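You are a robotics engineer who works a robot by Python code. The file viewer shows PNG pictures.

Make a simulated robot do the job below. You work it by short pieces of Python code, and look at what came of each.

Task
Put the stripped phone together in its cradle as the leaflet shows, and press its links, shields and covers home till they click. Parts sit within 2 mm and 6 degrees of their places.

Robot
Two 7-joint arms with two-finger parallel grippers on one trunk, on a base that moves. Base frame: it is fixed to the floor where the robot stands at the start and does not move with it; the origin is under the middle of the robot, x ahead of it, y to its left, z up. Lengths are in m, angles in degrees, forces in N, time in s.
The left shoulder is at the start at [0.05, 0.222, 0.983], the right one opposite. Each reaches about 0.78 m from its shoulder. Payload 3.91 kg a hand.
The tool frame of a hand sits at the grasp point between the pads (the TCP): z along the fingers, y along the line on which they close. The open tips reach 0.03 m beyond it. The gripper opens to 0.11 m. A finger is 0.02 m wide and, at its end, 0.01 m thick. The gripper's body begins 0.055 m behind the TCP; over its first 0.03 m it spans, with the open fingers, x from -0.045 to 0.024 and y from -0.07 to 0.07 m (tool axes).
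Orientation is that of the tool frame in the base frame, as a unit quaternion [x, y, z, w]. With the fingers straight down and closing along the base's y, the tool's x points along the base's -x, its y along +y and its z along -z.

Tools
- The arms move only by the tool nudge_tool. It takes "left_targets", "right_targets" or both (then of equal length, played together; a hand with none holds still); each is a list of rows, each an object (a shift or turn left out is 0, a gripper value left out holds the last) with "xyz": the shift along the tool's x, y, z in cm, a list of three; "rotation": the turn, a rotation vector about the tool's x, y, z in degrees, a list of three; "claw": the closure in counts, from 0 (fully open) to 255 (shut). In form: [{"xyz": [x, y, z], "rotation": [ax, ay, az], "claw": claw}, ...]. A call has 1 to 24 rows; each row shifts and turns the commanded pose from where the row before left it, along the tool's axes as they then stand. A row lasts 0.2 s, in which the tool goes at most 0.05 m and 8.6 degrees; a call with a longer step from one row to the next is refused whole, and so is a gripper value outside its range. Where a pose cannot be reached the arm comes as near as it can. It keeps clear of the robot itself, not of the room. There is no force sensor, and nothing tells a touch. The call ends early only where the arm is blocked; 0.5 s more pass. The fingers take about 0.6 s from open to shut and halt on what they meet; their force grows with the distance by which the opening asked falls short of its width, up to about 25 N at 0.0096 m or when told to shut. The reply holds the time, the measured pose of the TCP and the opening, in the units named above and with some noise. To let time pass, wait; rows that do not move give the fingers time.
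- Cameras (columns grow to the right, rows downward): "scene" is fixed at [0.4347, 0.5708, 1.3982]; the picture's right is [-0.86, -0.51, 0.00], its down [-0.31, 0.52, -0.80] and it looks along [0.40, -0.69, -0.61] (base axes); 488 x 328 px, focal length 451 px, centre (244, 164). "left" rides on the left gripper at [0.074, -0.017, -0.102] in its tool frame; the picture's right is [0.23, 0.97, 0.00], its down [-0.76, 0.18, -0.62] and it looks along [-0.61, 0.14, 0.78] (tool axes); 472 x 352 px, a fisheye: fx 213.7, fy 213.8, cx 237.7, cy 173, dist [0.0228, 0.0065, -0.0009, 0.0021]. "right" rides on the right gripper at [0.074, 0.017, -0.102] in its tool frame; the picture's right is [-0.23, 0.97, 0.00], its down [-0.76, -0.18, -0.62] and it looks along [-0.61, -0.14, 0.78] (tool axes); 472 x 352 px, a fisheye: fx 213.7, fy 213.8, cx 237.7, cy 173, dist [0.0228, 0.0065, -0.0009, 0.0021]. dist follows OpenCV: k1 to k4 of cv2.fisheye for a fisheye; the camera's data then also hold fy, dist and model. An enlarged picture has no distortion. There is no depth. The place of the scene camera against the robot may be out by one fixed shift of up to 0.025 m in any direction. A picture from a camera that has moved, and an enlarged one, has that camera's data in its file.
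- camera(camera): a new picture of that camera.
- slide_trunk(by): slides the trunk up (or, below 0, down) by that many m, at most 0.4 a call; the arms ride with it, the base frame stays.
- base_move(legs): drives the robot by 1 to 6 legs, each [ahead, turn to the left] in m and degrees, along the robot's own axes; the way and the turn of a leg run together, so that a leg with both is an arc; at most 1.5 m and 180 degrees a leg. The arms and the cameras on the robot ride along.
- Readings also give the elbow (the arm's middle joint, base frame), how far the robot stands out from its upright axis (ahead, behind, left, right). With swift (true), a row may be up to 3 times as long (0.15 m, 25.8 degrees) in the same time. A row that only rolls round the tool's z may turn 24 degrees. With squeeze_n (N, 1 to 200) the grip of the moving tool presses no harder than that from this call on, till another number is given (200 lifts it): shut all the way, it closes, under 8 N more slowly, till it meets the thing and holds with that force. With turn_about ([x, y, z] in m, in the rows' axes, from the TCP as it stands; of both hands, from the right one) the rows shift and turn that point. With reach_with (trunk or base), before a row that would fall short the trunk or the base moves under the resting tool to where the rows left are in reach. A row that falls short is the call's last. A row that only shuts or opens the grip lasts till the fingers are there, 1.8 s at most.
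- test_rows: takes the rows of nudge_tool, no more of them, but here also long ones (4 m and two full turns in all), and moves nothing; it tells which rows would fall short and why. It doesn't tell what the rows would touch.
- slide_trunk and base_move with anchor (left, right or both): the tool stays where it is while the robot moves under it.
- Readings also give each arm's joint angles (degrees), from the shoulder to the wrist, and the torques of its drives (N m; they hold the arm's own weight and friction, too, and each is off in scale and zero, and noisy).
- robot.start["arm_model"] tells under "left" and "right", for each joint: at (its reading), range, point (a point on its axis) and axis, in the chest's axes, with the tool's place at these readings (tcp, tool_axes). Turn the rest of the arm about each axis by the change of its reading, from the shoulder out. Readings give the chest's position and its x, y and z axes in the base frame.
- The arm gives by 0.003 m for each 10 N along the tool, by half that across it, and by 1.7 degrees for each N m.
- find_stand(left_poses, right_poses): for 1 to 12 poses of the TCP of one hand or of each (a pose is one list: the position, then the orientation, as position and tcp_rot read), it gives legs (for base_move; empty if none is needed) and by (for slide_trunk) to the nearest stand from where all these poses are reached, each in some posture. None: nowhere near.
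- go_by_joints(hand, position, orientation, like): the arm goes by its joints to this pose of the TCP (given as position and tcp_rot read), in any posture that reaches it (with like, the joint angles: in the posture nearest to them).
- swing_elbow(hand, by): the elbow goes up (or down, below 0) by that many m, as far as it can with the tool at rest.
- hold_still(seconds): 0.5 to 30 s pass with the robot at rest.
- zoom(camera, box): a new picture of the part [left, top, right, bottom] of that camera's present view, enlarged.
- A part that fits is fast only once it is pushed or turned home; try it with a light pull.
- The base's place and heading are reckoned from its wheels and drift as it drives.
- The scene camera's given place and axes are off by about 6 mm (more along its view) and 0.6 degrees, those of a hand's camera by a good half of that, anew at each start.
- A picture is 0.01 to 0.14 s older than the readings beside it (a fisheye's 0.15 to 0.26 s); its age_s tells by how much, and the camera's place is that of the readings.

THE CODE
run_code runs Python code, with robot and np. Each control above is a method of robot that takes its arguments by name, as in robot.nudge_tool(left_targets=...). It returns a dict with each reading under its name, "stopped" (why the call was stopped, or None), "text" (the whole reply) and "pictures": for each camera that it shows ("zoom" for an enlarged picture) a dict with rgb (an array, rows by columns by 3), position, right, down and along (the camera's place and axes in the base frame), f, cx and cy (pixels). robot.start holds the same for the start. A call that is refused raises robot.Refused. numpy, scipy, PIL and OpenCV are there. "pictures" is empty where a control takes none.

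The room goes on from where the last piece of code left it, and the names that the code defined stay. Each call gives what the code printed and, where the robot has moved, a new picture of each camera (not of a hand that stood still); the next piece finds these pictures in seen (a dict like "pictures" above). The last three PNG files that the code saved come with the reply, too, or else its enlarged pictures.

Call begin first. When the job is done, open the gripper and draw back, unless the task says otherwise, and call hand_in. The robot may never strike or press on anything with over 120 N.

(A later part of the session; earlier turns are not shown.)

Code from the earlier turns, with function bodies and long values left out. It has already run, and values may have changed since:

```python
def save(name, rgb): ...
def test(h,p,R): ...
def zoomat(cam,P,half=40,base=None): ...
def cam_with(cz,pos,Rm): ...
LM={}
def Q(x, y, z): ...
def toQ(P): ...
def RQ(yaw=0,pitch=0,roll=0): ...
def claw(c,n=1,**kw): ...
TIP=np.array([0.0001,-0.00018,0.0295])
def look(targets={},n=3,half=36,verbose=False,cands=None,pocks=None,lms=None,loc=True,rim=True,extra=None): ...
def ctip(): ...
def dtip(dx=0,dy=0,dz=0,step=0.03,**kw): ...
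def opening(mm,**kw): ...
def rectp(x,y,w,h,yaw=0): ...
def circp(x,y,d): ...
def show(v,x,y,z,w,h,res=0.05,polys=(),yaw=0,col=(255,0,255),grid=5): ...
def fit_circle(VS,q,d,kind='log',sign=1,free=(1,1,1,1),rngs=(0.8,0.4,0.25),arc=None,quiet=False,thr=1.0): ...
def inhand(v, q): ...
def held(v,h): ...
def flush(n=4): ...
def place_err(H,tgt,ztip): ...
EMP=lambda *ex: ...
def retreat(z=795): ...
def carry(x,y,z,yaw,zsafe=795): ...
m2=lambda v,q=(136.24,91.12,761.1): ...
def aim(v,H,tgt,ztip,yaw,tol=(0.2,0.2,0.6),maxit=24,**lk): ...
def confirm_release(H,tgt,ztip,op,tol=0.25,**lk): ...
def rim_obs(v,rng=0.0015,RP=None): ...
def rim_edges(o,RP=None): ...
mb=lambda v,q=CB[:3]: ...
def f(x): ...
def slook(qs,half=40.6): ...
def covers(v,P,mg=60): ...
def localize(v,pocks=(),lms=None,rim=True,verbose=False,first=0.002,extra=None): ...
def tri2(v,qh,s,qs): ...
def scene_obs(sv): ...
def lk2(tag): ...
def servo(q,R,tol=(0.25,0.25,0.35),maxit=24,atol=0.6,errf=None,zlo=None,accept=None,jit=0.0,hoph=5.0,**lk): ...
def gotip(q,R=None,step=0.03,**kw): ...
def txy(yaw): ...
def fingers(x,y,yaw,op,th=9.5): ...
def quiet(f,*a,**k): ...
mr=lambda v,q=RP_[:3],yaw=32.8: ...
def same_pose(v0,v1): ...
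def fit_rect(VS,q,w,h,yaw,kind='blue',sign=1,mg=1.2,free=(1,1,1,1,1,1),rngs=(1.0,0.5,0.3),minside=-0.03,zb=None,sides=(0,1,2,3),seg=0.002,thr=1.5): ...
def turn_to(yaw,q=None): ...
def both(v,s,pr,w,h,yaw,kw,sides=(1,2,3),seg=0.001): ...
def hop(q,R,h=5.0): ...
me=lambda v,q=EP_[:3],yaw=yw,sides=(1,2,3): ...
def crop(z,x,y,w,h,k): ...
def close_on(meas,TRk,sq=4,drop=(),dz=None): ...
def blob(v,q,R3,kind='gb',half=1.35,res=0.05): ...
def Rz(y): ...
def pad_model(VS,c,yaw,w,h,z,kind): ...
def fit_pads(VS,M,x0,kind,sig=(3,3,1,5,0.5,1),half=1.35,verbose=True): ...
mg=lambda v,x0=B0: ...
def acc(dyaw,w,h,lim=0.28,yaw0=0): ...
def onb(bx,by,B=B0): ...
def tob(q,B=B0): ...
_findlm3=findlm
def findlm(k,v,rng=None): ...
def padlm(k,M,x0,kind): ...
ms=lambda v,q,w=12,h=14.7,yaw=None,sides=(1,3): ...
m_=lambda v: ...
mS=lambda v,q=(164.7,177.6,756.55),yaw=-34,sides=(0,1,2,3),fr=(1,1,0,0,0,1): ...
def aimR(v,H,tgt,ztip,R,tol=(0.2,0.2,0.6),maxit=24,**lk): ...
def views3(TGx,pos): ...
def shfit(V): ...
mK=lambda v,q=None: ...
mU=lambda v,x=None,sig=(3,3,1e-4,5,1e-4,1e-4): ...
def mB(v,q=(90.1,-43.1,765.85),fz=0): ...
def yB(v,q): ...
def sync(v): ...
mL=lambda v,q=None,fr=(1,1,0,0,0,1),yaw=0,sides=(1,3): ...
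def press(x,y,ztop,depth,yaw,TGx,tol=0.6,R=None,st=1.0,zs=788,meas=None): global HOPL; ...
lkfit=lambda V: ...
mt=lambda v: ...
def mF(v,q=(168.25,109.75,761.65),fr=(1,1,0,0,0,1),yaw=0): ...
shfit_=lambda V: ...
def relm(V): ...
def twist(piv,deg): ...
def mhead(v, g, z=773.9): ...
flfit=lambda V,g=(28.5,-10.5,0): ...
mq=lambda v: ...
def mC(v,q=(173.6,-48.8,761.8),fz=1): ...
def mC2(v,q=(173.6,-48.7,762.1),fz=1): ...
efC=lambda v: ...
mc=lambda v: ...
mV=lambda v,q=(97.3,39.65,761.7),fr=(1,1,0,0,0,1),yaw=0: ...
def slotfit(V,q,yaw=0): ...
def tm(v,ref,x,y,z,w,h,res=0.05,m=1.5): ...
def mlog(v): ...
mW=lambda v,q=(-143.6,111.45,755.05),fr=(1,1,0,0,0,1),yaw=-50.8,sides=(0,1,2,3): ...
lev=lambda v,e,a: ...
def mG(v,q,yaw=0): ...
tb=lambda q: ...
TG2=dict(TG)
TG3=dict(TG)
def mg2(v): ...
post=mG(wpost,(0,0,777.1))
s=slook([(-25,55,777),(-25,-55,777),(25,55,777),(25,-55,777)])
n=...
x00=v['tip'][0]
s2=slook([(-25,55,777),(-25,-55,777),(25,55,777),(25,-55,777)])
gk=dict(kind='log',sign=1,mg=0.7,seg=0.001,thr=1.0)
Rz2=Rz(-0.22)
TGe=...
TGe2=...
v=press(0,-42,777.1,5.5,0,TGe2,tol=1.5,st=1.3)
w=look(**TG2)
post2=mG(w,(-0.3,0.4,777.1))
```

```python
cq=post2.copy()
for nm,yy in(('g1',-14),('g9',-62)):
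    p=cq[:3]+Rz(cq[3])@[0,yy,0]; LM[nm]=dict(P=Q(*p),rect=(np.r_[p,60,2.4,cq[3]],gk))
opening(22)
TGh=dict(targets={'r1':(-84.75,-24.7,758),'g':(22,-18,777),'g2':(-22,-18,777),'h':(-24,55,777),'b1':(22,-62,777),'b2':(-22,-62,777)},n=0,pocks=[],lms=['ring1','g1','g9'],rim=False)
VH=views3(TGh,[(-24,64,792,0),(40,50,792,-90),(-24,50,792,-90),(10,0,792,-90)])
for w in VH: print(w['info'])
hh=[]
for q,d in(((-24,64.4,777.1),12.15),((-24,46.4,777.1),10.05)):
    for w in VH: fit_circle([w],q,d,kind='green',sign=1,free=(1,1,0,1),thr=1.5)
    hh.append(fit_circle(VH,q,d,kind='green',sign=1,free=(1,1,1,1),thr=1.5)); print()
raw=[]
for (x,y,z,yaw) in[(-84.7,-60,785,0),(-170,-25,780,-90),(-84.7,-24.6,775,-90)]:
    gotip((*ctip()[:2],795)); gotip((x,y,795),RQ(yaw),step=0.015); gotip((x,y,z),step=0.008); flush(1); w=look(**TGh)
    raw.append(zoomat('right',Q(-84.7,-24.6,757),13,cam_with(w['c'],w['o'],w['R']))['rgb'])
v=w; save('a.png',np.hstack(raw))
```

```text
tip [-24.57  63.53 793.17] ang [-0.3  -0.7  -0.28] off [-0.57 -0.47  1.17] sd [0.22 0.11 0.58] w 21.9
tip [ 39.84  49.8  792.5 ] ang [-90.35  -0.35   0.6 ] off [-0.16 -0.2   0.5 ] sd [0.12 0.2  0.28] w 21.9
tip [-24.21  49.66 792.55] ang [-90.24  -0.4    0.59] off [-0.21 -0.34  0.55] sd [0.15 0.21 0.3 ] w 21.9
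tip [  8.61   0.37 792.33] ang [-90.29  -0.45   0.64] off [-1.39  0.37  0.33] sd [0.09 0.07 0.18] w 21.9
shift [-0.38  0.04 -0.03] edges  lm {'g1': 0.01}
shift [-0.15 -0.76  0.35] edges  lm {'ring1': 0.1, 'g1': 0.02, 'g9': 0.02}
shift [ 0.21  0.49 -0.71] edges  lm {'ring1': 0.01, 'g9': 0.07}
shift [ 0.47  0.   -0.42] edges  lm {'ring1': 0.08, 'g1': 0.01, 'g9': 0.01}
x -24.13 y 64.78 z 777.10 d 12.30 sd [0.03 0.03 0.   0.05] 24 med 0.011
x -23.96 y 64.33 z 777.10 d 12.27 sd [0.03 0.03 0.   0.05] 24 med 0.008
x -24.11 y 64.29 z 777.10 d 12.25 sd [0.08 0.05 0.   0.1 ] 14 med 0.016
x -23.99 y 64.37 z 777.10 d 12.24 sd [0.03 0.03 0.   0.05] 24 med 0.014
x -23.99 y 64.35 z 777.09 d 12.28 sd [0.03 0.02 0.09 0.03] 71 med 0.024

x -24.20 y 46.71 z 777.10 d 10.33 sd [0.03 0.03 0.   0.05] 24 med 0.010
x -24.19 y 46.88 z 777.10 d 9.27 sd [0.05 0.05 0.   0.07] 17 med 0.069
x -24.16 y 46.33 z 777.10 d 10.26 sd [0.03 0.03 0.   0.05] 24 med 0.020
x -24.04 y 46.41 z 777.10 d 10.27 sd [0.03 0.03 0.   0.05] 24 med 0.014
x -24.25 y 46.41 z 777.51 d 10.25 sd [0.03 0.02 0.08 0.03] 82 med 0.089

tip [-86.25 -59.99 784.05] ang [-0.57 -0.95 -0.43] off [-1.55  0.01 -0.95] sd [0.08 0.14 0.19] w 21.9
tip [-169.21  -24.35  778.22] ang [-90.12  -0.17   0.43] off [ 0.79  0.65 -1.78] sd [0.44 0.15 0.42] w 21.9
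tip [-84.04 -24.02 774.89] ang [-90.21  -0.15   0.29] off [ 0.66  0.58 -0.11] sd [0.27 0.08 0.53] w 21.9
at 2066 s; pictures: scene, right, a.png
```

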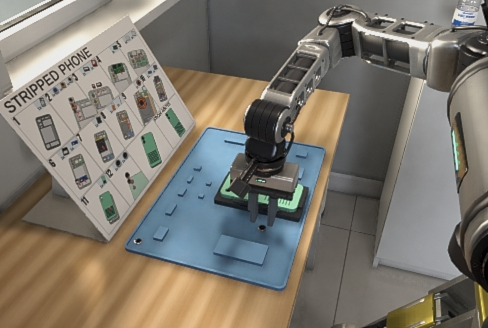

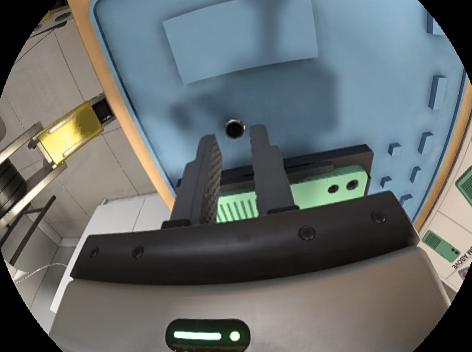

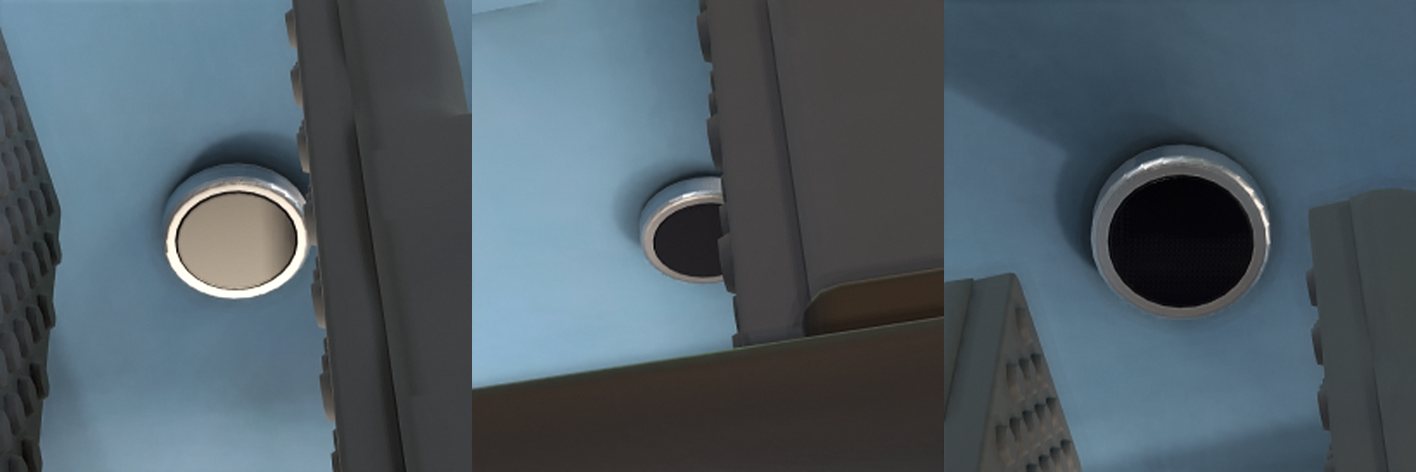

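```python
LM['h1']=dict(P=Q(-24.0,64.36,777.1),circ=(12.27,'green',1)); LM['h2']=dict(P=Q(-24.07,46.37,777.1),circ=(10.27,'green',1))
gotip((*ctip()[:2],790)); gotip((-84.7,-24.6,790),RQ(0),step=0.015); gotip((-84.7,-24.6,766),step=0.006); flush(1)
TR=dict(targets={'p':(-84.7,-24.6,758),'b1':(22,-62,777),'b2':(-22,-62,777),'g':(22,-18,777),'g2':(-22,-18,777),'pp':(-140,-60,761)},n=0,pocks=[],lms=['ring1','g1','g9'],rim=False)
v=look(verbose=True,**TR); sync(v)
opening(20.5); gotip((-84.7,-24.58,756.8),step=0.003); HOPL=0.7
v=servo((-84.7,-24.58,756.0),RQ(0),tol=(0.35,0.6,0.35),hoph=3,maxit=20,**TR); print(v['info'])
mR=lambda v,q=(-84.7,-24.58,758.02),d=12.74,fz=0: fit_circle([v],q,d,kind='log',sign=1,free=(1,1,fz,0),rngs=(1.0,0.5,0.3),thr=1.5,arc=np.arange(0,360,7.5))
v0,v1,c0,c1,H=close_on(mR,TR,sq=2,drop=('ring1',))
mR(v0,fz=1); mR(v1,fz=1)
s=slook([(-84.7,-24.6,758)])
save('a.png',np.hstack([show(w,*c0[:3],30,30,0.06,[circp(*c0[:2],12.74)]) for w in(v0,v1,s)]))
```

```text
shift [ 0.26 -1.02  0.37] edges  lm {'ring1': 0.01, 'g1': 0.06, 'g9': 0.07}
tip [-83.2  -23.98 765.52] ang [-0.5  -0.86 -0.23] off [ 1.5   0.62 -0.48] sd [0.05 0.09 0.15] w 21.9
tip [-85.7  -24.67 757.22] ang [-0.39 -0.77 -0.2 ] off [-1.   -0.09  0.42] sd [0.06 0.09 0.15] w 21.2
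tip [-85.09 -24.6  755.97] ang [ 0.05  0.34 -0.09] off [-1.39 -0.1   0.39] sd [0.05 0.09 0.14] w 21.2
m1 a 155 tip [-84.7  -24.02 755.95] ang [ 0.01 -0.13  0.01] off [-1.19  0.47  0.35] sd [0.05 0.09 0.14] w 21.2
  ok after 2 e [ 0.    0.56 -0.05] a [-0.04  0.13 -0.01]
shift [-0.79  0.32 -0.03] edges  lm {'ring1': 0.01, 'g1': 0.06, 'g9': 0.04}
tip [-84.7  -24.01 755.96] ang [ 0.01 -0.13  0.01] off [-1.2   0.48  0.36] sd [0.05 0.09 0.14] w 21.2
x -84.69 y -24.57 z 758.02 d 12.74 sd [0.03 0.03 0.   0.  ] 48 med 0.067
width 0.0155
tip [-84.59 -23.86 755.88] ang [-0.03 -0.13  0.01] off [-1.09  0.62  0.29] sd [0.29 0.2  0.29] w 15.4
hand moved [-0.05 -0.05  0.13]
x -84.67 y -24.11 z 758.02 d 12.74 sd [0.03 0.03 0.   0.  ] 48 med 0.065
H [ 0.4886  0.0354 -2.7144] direct [ 0.0366 -0.0779 -1.9277]
x -84.86 y -25.26 z 759.23 d 12.74 sd [0.05 0.18 0.32 0.  ] 48 med 0.016
x -84.83 y -24.81 z 759.22 d 12.74 sd [0.06 0.2  0.34 0.  ] 48 med 0.059
at 2081 s; pictures: scene, right, a.png
```

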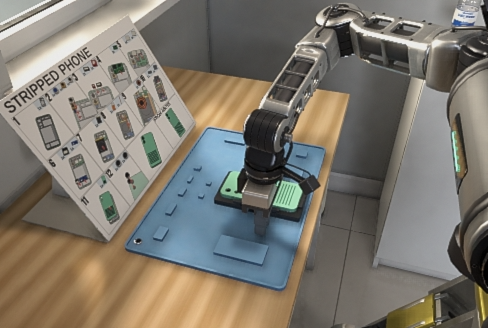

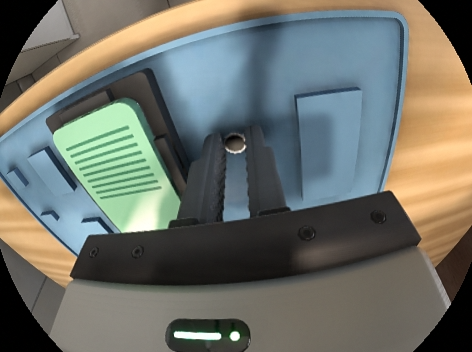

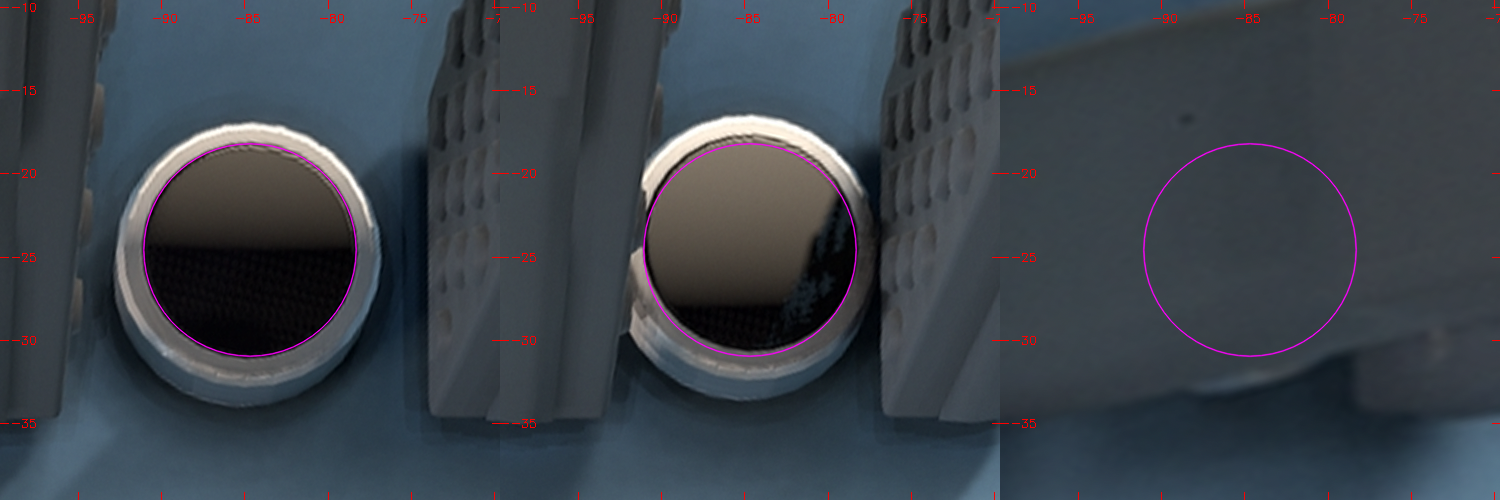

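```python
import inspect
print(LM.keys(), ctip(), TIP, H, HOPL)
```

```text
dict_keys(['ring2', 'ring1', 'crad', 'ped', 'g1', 'g9', 'h1', 'h2']) [-83.5037 -24.4863 755.5955] [ 0.0001 -0.0002  0.0295] [ 0.0006 -0.0001  0.0268] 0.7
at 2081 s; pictures: none, as the robot has not moved
```

```python
LM.pop('ring1',None)
sync(v1)
print(ctip(), v1['tip'])
carry(-24.5,64.4,790,0,zsafe=797)
flush(2)
TGr=dict(targets={'p':None,'h':(-24,50,777),'g':(22,-18,777),'g2':(-22,-18,777)},n=0,pocks=[],lms=['h2','g1'],rim=False)
v=look(**TGr,verbose=True)
print(held(v,H))
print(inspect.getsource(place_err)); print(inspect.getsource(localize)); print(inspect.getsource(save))
for k in ['h1','h2','g1','g9']:
    print(k,{kk:(vv if np.size(vv)<10 else np.shape(vv)) for kk,vv in LM[k].items() if not isinstance(vv,(dict,list))})
```

```text
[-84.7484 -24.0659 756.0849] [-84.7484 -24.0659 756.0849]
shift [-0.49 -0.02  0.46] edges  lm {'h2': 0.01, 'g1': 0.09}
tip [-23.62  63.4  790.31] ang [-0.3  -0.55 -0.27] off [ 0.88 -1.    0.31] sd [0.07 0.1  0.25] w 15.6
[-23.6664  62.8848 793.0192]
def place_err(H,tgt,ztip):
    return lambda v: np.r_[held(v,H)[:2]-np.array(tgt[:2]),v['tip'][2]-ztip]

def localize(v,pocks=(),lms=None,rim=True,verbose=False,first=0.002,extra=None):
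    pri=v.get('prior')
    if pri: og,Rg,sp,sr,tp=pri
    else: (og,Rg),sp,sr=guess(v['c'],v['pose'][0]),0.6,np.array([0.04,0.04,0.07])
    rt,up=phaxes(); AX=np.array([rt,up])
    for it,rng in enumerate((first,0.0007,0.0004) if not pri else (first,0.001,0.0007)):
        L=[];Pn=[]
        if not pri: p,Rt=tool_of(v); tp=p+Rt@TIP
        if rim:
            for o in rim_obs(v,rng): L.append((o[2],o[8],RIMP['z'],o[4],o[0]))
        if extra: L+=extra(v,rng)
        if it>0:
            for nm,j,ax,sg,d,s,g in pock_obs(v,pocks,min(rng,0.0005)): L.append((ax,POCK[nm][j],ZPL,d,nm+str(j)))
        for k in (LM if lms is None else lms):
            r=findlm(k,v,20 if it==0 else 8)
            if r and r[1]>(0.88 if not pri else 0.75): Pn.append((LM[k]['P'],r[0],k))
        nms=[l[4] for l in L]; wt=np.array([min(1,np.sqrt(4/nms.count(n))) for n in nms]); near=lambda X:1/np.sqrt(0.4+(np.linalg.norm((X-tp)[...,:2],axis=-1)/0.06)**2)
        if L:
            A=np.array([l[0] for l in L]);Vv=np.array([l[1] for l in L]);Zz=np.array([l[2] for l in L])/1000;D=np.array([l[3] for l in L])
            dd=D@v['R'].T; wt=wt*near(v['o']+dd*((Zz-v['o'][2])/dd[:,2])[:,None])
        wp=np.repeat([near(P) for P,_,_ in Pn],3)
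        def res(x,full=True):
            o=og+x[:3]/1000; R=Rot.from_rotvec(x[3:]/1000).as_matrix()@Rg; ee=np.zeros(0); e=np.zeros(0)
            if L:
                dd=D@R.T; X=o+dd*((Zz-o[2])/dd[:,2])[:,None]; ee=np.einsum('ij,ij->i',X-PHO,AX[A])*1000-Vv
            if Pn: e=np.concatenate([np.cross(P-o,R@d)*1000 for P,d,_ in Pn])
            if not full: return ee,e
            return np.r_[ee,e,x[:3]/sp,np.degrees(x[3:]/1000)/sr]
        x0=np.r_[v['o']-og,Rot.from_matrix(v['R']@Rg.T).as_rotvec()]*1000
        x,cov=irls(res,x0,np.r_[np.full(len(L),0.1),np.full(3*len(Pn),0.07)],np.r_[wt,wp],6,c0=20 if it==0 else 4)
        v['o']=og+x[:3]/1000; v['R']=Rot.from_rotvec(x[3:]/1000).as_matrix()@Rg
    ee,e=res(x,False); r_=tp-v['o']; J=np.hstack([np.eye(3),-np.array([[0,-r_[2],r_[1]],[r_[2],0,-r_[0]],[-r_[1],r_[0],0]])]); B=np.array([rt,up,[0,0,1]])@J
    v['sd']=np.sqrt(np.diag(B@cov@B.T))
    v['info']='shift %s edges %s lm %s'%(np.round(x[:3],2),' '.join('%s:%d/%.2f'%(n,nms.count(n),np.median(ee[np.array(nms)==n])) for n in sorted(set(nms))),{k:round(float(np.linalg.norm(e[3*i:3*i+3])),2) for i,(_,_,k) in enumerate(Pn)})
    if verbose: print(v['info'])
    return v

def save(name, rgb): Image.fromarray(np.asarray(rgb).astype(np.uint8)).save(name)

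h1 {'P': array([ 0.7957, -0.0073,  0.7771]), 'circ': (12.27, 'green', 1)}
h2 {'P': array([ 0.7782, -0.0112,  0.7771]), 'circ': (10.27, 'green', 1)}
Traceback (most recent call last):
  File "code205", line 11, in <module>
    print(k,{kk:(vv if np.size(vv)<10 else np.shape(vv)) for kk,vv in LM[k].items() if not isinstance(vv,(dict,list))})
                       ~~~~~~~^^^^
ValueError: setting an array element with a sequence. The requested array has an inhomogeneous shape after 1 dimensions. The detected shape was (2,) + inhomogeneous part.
at 2086 s; pictures: scene, right, 8801_zoom.png, 8802_zoom.png, 8803_zoom.png
```

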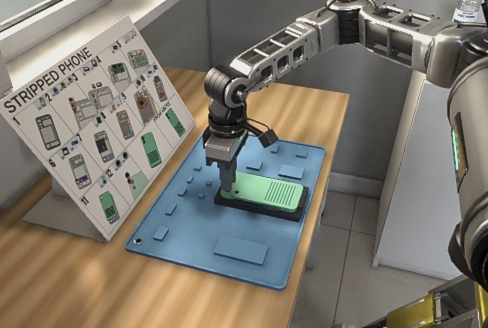

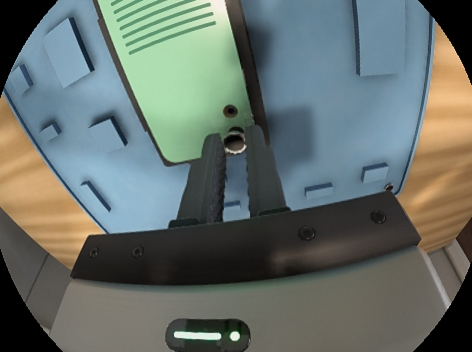

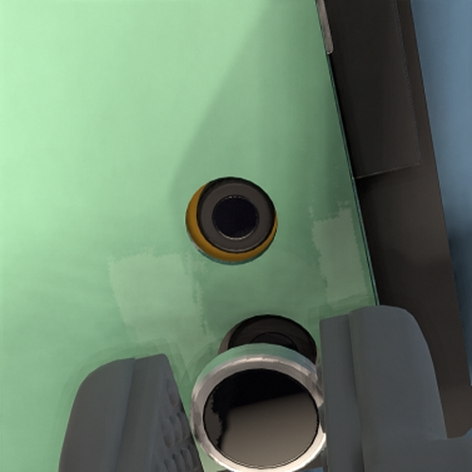

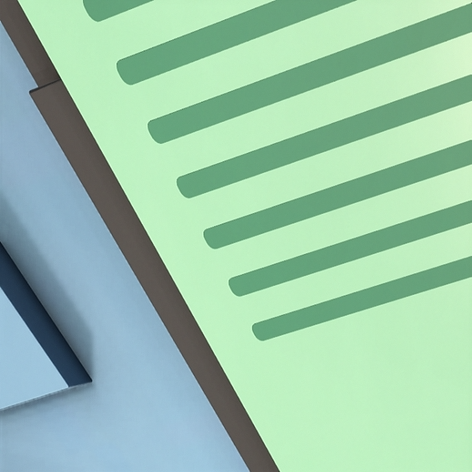

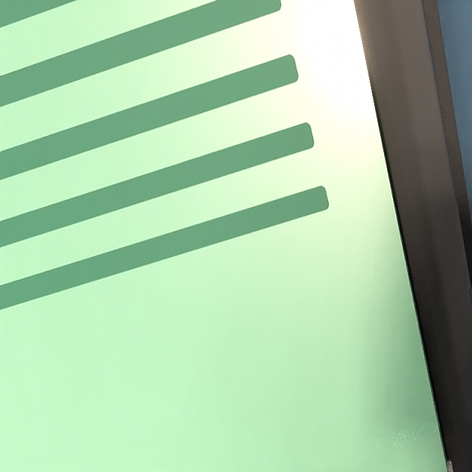

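```python
sync(v)
hq=held(v,H)
m=mR(v,q=tuple(hq)); print(m, hq)
im=show(v,hq[0],hq[1],hq[2],30,30,0.04,polys=[circp(hq[0],hq[1],12.74),circp(hq[0],hq[1],15.5)])
save('a.png',im)
```

```text
x -23.67 y 62.87 z 793.02 d 12.74 sd [0.03 0.03 0.   0.  ] 48 med 0.045
[-23.6661  62.873  793.0192  12.74  ] [-23.6664  62.8848 793.0192]
at 2086 s; pictures: a.png
```

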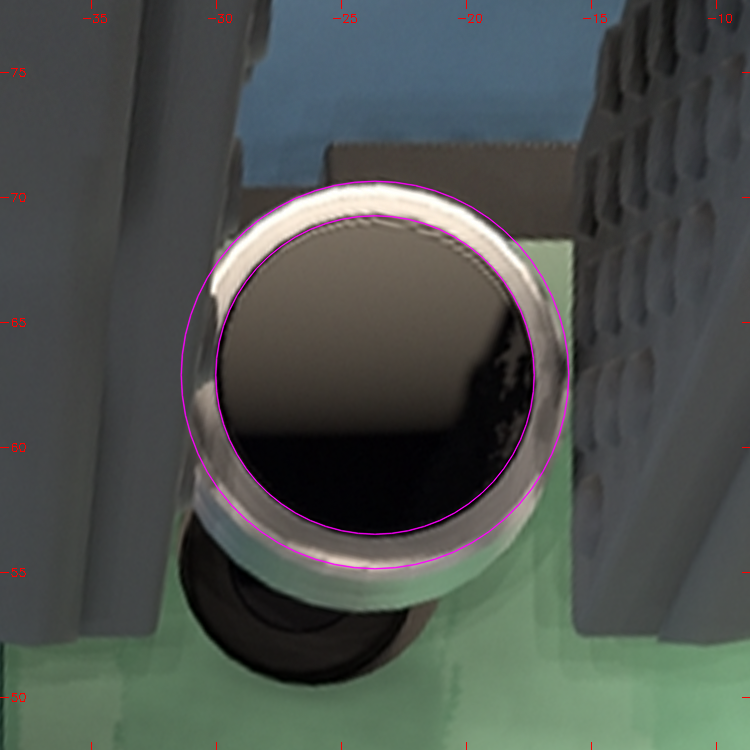

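```python
print(toQ(LM['h1']['P']),toQ(LM['h2']['P']))
HOPL=0.8
gotip((-24.0,64.85,783),step=0.003); flush(1)
v=look(**TGr,verbose=True); sync(v)
v=aim(v,H,(-24.0,64.36),779.0,0,tol=(0.22,0.22,0.55),jit=0.3,atol=0.9,maxit=20,**TGr)
hq=held(v,H); m=mR(v,q=tuple(hq)); print(m,hq)
im=show(v,hq[0],hq[1]-6,777.1,40,44,0.05,polys=[circp(-24,64.36,12.27),circp(-24,64.36,15.5),circp(-24.07,46.37,10.27)])
save('a.png',im)
```

```text
[-24.    64.36 777.1 ] [-24.07  46.37 777.1 ]
shift [-1.    0.13 -0.31] edges  lm {'h2': 0.01, 'g1': 0.04}
tip [-24.31  65.5  783.19] ang [-0.4  -0.56 -0.24] off [-0.31  0.65  0.19] sd [0.07 0.09 0.23] w 15.6
tip [-24.2   65.06 779.62] ang [-0.35 -0.57 -0.26] off [-0.25  0.19  0.12] sd [0.07 0.09 0.22] w 15.6
m1 a 359 tip [-23.69  64.25 778.87] ang [0.16 0.13 0.13] off [ 0.01 -0.44 -0.01] sd [0.06 0.08 0.22] w 15.6
m0 a 250 tip [-23.68  63.95 778.61] ang [-0.23 -0.39  0.15] off [ 0.17 -1.04 -0.34] sd [0.06 0.09 0.22] w 15.6
tip [-24.02  64.9  778.81] ang [-0.19 -0.43  0.18] off [ 0.13 -1.03 -0.14] sd [0.07 0.09 0.23] w 15.6
  ok after 3 e [-0.05  0.03 -0.19] a [-0.27  0.38  0.19]
x -24.05 y 64.39 z 781.52 d 12.74 sd [0.03 0.03 0.   0.  ] 48 med 0.051
[-24.0501  64.3933 781.5177  12.74  ] [-24.0481  64.3896 781.5177]
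at 2096 s; pictures: scene, right, a.png
```

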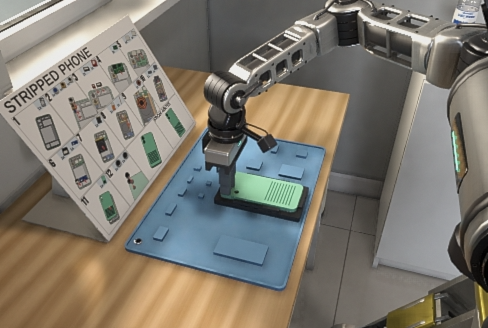

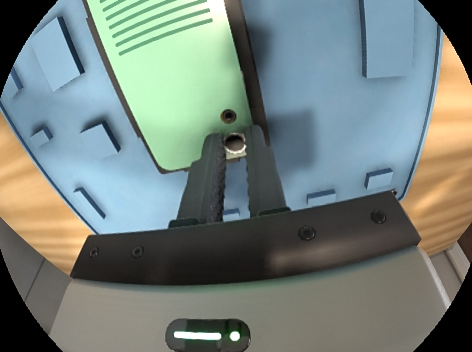

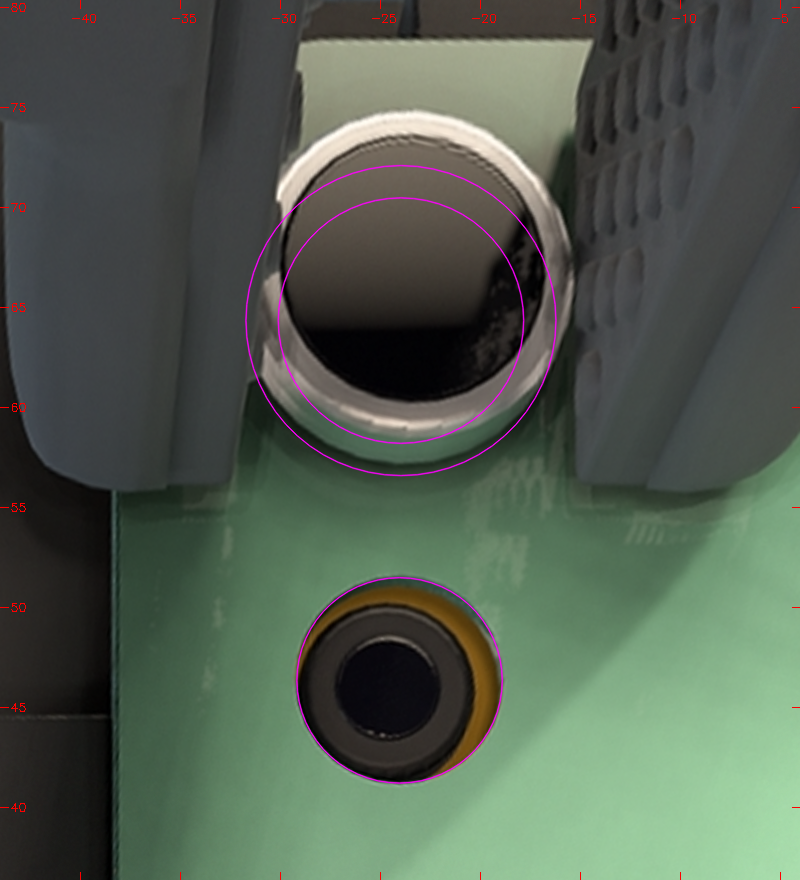

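```python
dtip(dz=-1.0,step=0.002); flush(1)
v=look(**TGr,verbose=True)
hq=held(v,H); m=mR(v,q=tuple(hq)); print(m,hq)
im=show(v,hq[0],hq[1]-6,777.1,40,44,0.05,polys=[circp(-24,64.36,12.27),circp(-24,64.36,15.5),circp(-24.07,46.37,10.27)])
save('a.png',im)
```

```text
shift [ 0.2  -0.08  0.1 ] edges  lm {'h2': 0.01, 'g1': 0.04}
tip [-24.    64.96 777.7 ] ang [-0.17 -0.37  0.24] off [ 0.15 -0.96 -0.25] sd [0.06 0.09 0.22] w 15.6
x -24.03 y 64.44 z 780.41 d 12.74 sd [0.03 0.03 0.   0.  ] 48 med 0.055
[-24.0329  64.4434 780.4144  12.74  ] [-24.0257  64.4585 780.4144]
at 2097 s; pictures: scene, a.png
```

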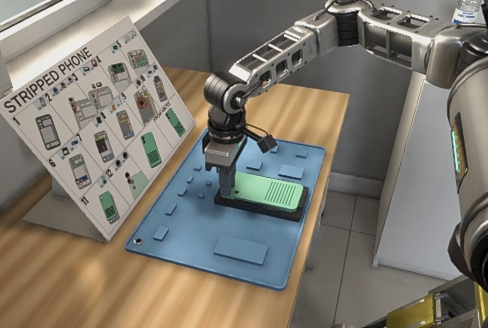

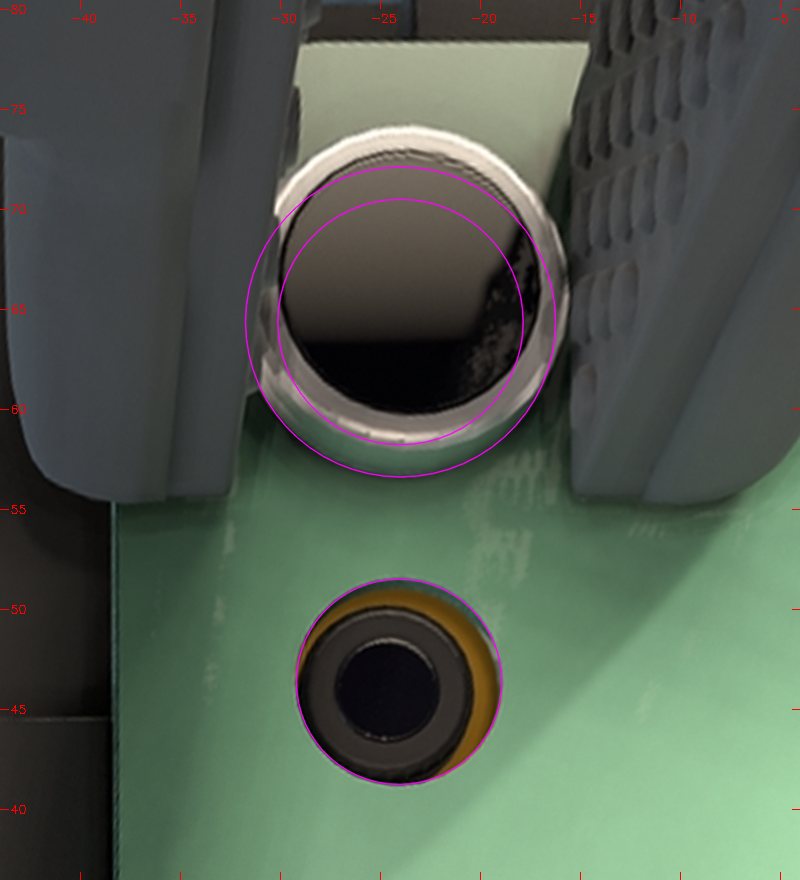

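```python
opening(19.5); flush(1)
v=look(**TGr,verbose=True)
m=mR(v,q=(-24,64.36,779.9)); 
im=show(v,-24,58,777.1,40,44,0.05,polys=[circp(-24,64.36,12.27),circp(-24,64.36,15.5),circp(-24.07,46.37,10.27)])
save('a.png',im)
```

```text
shift [ 0.17 -0.03  0.11] edges  lm {'h2': 0.01, 'g1': 0.04}
tip [-24.11  64.96 777.71] ang [-0.15 -0.37  0.24] off [ 0.04 -0.97 -0.24] sd [0.07 0.09 0.22] w 20.0
x -24.19 y 64.58 z 779.90 d 12.74 sd [0.03 0.03 0.   0.  ] 48 med 0.084
at 2099 s; pictures: scene, right, a.png
```

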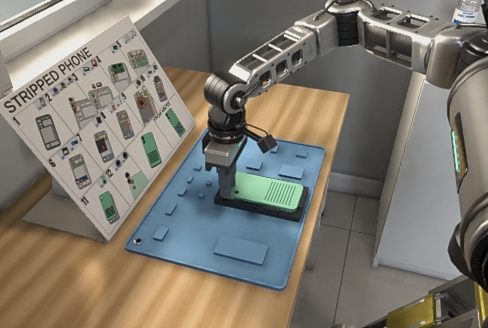

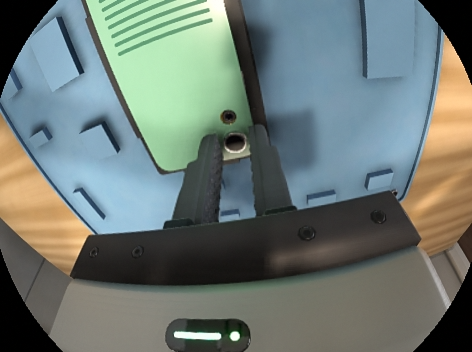

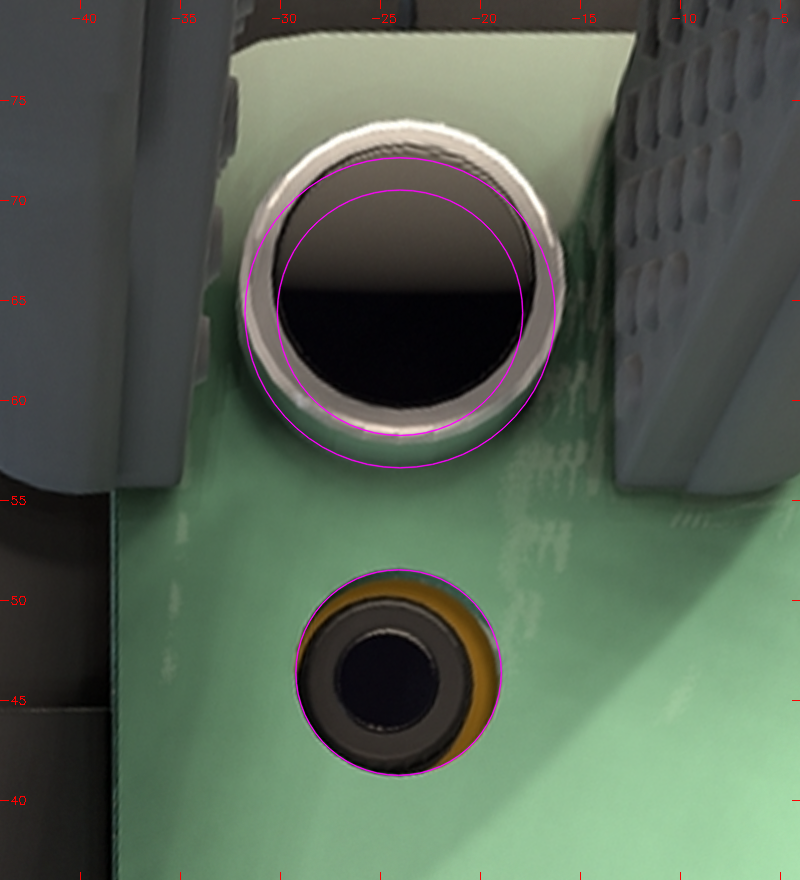

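```python
VA=[v]
retreat(800)
TGm=dict(targets={'r':(-24,58,778),'g':(22,-18,777),'g2':(-22,-18,777)},n=0,pocks=[],lms=['h2','g1'],rim=False)
for (x,y,z) in [(-24,110,800),(15,75,800),(-60,80,800)]:
    gotip((x,y,z),RQ(0),step=0.015); flush(1); w=look(**TGm,verbose=True); VA.append(w)
    mR(w,q=(-24.1,64.5,779.9))
m=fit_circle(VA,(-24.1,64.5,779.9),12.74,kind='log',sign=1,free=(1,1,1,1),rngs=(1.0,0.5,0.3),thr=1.5,arc=np.arange(0,360,7.5))
ims=[show(w,-24,58,m[2],30,36,0.06,polys=[circp(m[0],m[1],m[3]),circp(m[0],m[1],15.5)]) for w in VA[1:]]
save('a.png',np.hstack([np.asarray(i) for i in ims]))
```

```text
shift [-0.14  0.31 -0.05] edges  lm {'h2': 0.01}
tip [-23.96 108.07 799.35] ang [-0.22 -0.48 -0.17] off [ 0.04 -1.93 -0.65] sd [0.14 0.09 0.6 ] w 20.0
x -24.18 y 64.42 z 779.90 d 12.74 sd [0.02 0.03 0.   0.  ] 48 med 0.022
shift [-0.07  0.36  0.06] edges  lm {'h2': 0.01}
tip [ 15.19  74.98 799.7 ] ang [-0.21 -0.54 -0.27] off [ 0.19 -0.02 -0.3 ] sd [0.11 0.19 0.57] w 20.0
x -24.19 y 64.44 z 779.90 d 12.74 sd [0.03 0.03 0.   0.  ] 48 med 0.042
shift [-0.25 -0.37 -0.14] edges  lm {'h2': 0.01, 'g1': 0.02}
tip [-58.46  79.73 799.98] ang [-0.19 -0.5  -0.31] off [ 1.54 -0.27 -0.02] sd [0.14 0.1  0.31] w 20.0
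x -24.16 y 64.48 z 779.90 d 12.74 sd [0.03 0.03 0.   0.  ] 48 med 0.046
x -24.19 y 64.47 z 780.00 d 12.82 sd [0.01 0.03 0.06 0.02] 188 med 0.030
at 2106 s; pictures: scene, right, a.png
```

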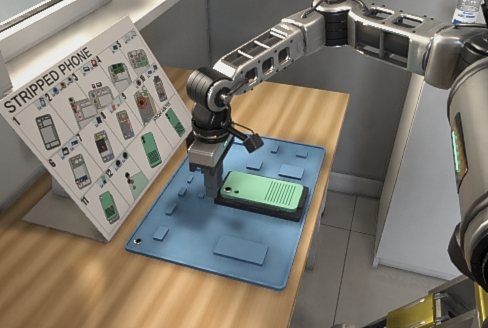

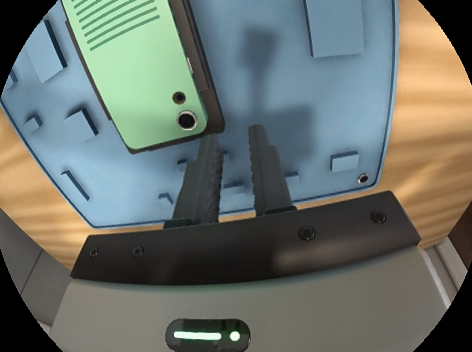

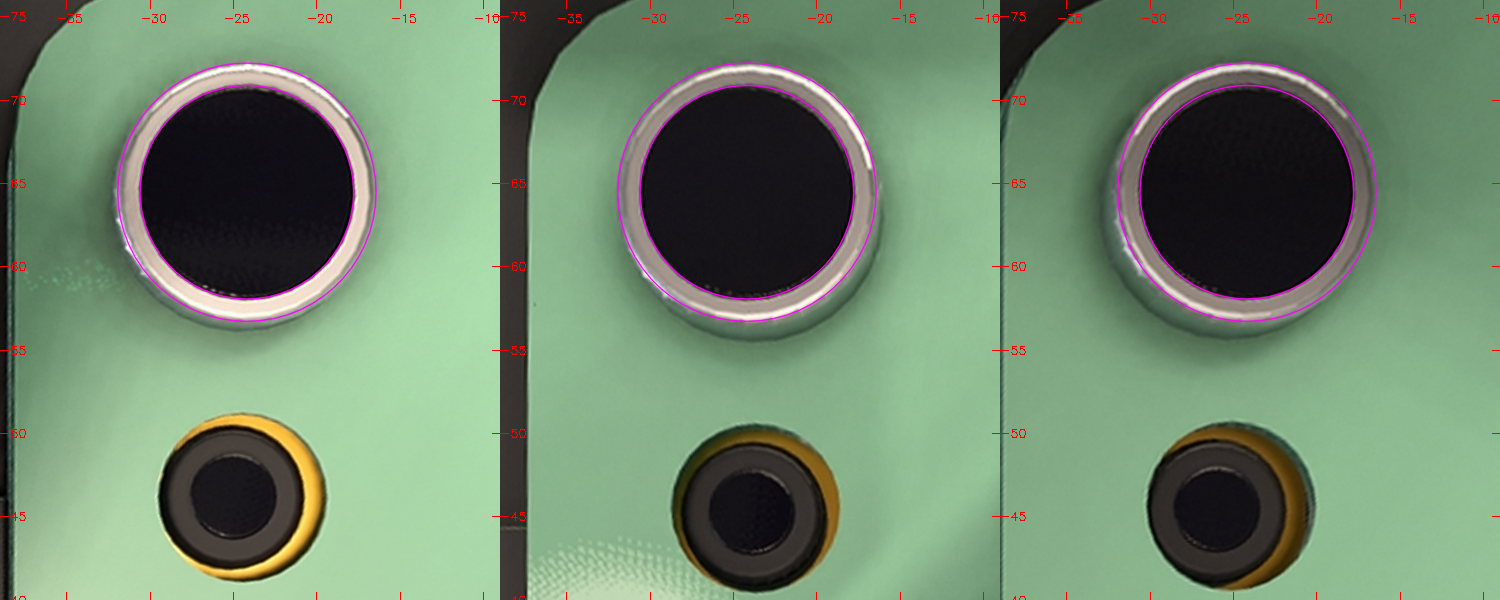

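```python
claw(255,squeeze_n=5)
TGp=dict(targets={'h':(-24,54,777),'g':(22,-18,777),'g2':(-22,-18,777)},n=0,pocks=[],lms=['h2','g1'],rim=False)
v=press(-24.1,64.4,780.0,3.6,0,TGp,tol=0.7,zs=792)
im=show(v,-24,58,777.1,40,44,0.05,polys=[circp(-24,64.36,15.5),circp(-24.07,46.37,10.27)])
save('a.png',im)
dtip(dz=8,step=0.003); gotip((*ctip()[:2],800),step=0.01)
VB=[]
for (x,y,z) in [(-24,110,800),(15,75,800),(-60,80,800)]:
    gotip((x,y,z),RQ(0),step=0.015); flush(1); w=look(**TGm,verbose=True); VB.append(w)
    mR(w,q=(-24.1,64.5,779.9))
m=fit_circle(VB,(-24.1,64.5,779.9),12.74,kind='log',sign=1,free=(1,1,1,1),rngs=(1.0,0.5,0.3),thr=1.5,arc=np.arange(0,360,7.5))
m0=fit_circle(VA[1:],(-24.1,64.5,779.9),12.74,kind='log',sign=1,free=(1,1,1,1),rngs=(1.0,0.5,0.3),thr=1.5,arc=np.arange(0,360,7.5))
ims=[show(w,-24,58,m[2],30,36,0.06,polys=[circp(m[0],m[1],m[3]),circp(m[0],m[1],15.5)]) for w in VB]
save('b.png',np.hstack([np.asarray(i) for i in ims]))
```

```text
tip [-22.59  63.96 791.61] ang [-0.23 -0.49 -0.3 ] off [ 1.51 -0.44 -0.39] sd [0.06 0.09 0.23] w 0.1
tip [-25.23  64.31 783.97] ang [-0.22 -0.41 -0.23] off [-1.13 -0.09 -0.03] sd [0.07 0.09 0.22] w 0.1
tip [-24.12  64.8  782.47] ang [-0.25 -0.51 -0.22] off [-0.97  0.1  -0.54] sd [0.1  0.23 0.55] w 0.1
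  ok after 1 e [-0.02  0.4  -0.03] a [0.1  0.55 0.26]
  cz 782.0 tip [-24.21  64.55 782.  ] F~2 ang [-0.2 -0.5 -0.2] 
  cz 781.0 tip [-24.25  64.57 780.78] F~1 ang [-0.2 -0.5 -0.2] 
  cz 780.0 tip [-24.23  64.61 780.84] F~5 ang [-0.2 -0.5 -0.2] 
  cz 779.0 tip [-24.23  64.63 779.93] F~5 ang [-0.3 -0.5 -0.3] 
  cz 778.0 tip [-24.13  64.52 779.95] F~8 ang [-0.3 -0.5 -0.3] 
  cz 777.0 tip [-24.1   64.53 779.85] F~11 ang [-0.3 -0.5 -0.3] 
  cz 776.0 tip [-24.13  64.54 779.92] F~15 ang [-0.3 -0.5 -0.3] 
shift [-0.43  0.37 -0.08] edges  lm {'h2': 0.01}
tip [-25.29 109.51 802.26] ang [-0.26 -0.53 -0.3 ] off [-1.29 -0.49  2.26] sd [0.14 0.09 0.6 ] w 0.1
x -24.02 y 64.28 z 779.90 d 12.74 sd [0.03 0.03 0.   0.  ] 48 med 0.040
shift [0.3  0.44 0.16] edges  lm {'h2': 0.01}
tip [ 14.5   75.61 800.16] ang [-0.27 -0.54 -0.25] off [-0.5   0.61  0.16] sd [0.11 0.19 0.57] w 0.1
x -24.03 y 64.27 z 779.90 d 12.74 sd [0.03 0.03 0.   0.  ] 48 med 0.036
shift [-0.03 -0.49 -0.09] edges  lm {'h2': 0.02, 'g1': 0.07}
tip [-61.71  80.51 800.44] ang [-0.24 -0.47 -0.2 ] off [-1.71  0.51  0.44] sd [0.16 0.1  0.33] w 0.1
x -23.96 y 64.37 z 779.90 d 12.74 sd [0.03 0.03 0.   0.  ] 48 med 0.046
x -24.00 y 64.31 z 779.97 d 12.80 sd [0.02 0.03 0.06 0.02] 139 med 0.028
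x -24.18 y 64.45 z 779.95 d 12.79 sd [0.02 0.03 0.06 0.02] 144 med 0.019
at 2128 s; pictures: scene, right, a.png, b.png
```

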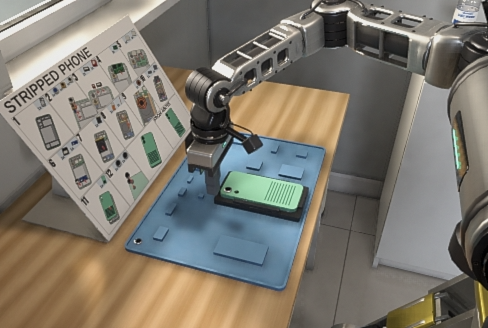

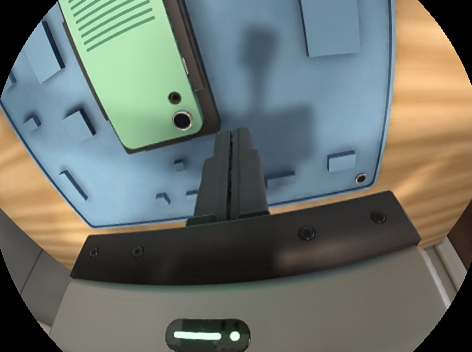

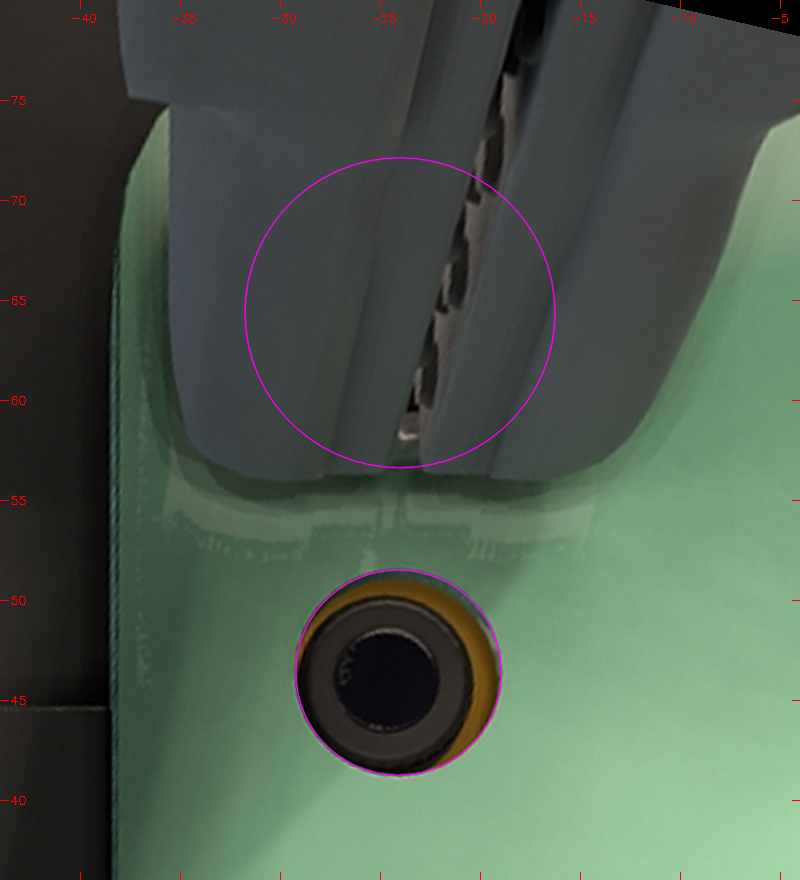

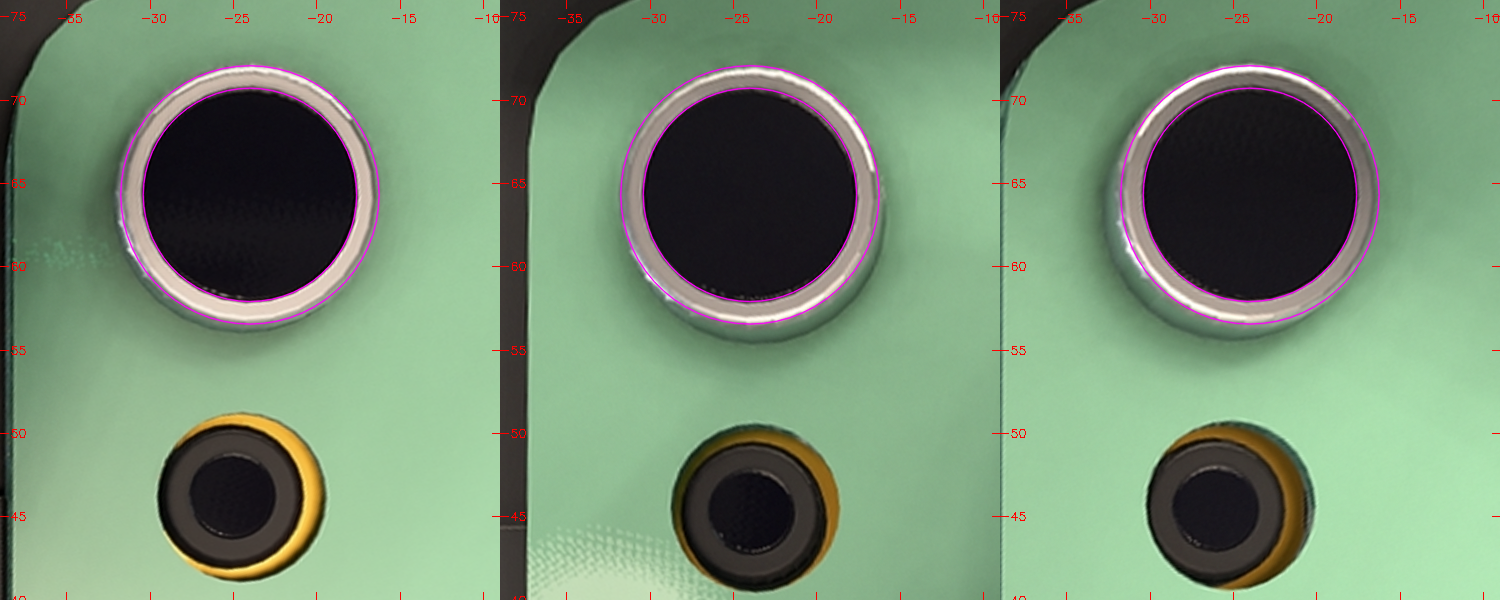

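```python
LM['r1']={'P':Q(-24.0,64.34,779.97),'circ':(12.8,'log',1)}
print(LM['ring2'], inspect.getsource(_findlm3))
c=seen['scene']
def sray(u,v_,c=c):
    d=np.array(c['along'])+np.array(c['right'])*(u-c['cx'])/c['f']+np.array(c['down'])*(v_-c['cy'])/c['f']; return np.array(c['position']),d
def sz(u,v_,z):
    o,d=sray(u,v_); return toQ(o+d*((z/1000-o[2])/d[2]))
for nm,uv,z in [('ring2',(138,241),758),('leaf near-bottom',(108,240),752),('leaf far-bottom',(194,128),752),('ring1',(228,189),780)]:
    print(nm,np.round(sz(*uv,z),1))
for yaw in [0,-20,20,-45,45]:
    R=RQ(yaw); print(yaw,test('right',Q(-186.3,181.6,800)-R.apply(TIP),R)[:200])
r=robot.zoom(camera='scene',box=[60,160,200,280]); save('a.png',r['pictures']['zoom']['rgb'])
```

```text
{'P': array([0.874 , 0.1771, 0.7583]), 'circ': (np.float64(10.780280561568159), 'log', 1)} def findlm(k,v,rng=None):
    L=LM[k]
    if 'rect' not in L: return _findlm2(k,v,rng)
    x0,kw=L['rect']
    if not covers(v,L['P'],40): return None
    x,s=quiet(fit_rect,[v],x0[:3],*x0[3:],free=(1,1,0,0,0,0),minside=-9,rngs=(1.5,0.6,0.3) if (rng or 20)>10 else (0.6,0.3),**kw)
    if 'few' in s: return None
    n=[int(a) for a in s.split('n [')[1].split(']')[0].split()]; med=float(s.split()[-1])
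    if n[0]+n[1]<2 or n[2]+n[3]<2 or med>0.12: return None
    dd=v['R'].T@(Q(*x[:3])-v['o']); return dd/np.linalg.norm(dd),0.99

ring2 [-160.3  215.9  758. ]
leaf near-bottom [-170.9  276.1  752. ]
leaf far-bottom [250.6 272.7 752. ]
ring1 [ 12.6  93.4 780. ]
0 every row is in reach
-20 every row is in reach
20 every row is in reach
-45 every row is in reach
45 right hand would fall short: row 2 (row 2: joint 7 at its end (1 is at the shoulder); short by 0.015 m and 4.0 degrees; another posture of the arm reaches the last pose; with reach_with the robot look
at 2128 s; pictures: scene, a.png
```

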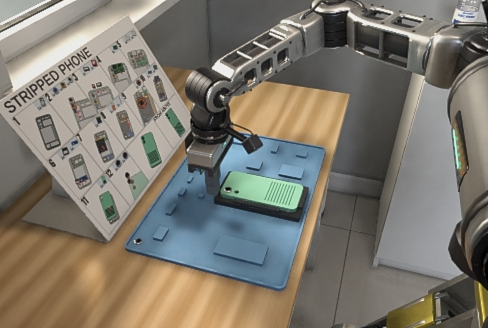

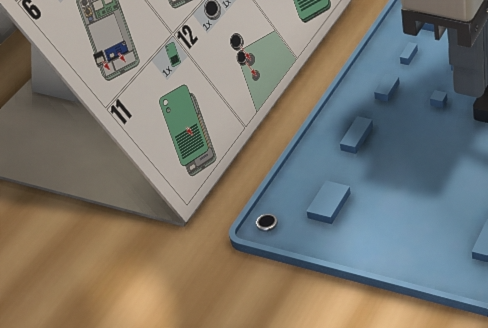

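```python
opening(18,squeeze_n=5)
gotip((-120,130,810),RQ(0),step=0.015)
gotip((-186,181.6,800),RQ(0),step=0.012); flush(1)
TR2=dict(targets={'p':None,'r':(-186.3,181.6,758),'b':(-160,160,758)},n=0,pocks=[],lms=['ring2'],rim=False)
v=look(**TR2,verbose=True); sync(v)
gotip((-186,181.6,775),step=0.006); flush(1)
v=look(**TR2,verbose=True); sync(v)
m=mR(v,q=(-186.33,181.6,758.3),d=10.78)
im=show(v,-183,178,758.3,60,60,0.07,polys=[circp(m[0],m[1],10.78),circp(m[0],m[1],13.5)])
save('a.png',im)
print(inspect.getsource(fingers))
```

```text
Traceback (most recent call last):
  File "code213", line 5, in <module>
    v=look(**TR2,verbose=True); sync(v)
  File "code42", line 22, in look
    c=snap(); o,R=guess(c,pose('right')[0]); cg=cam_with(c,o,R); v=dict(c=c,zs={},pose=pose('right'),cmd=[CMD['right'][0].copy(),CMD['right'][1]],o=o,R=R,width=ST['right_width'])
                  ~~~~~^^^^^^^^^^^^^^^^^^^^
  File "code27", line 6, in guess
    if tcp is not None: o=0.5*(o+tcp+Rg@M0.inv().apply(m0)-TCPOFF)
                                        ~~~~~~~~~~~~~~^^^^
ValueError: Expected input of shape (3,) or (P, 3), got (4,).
at 2133 s; pictures: scene, right
```

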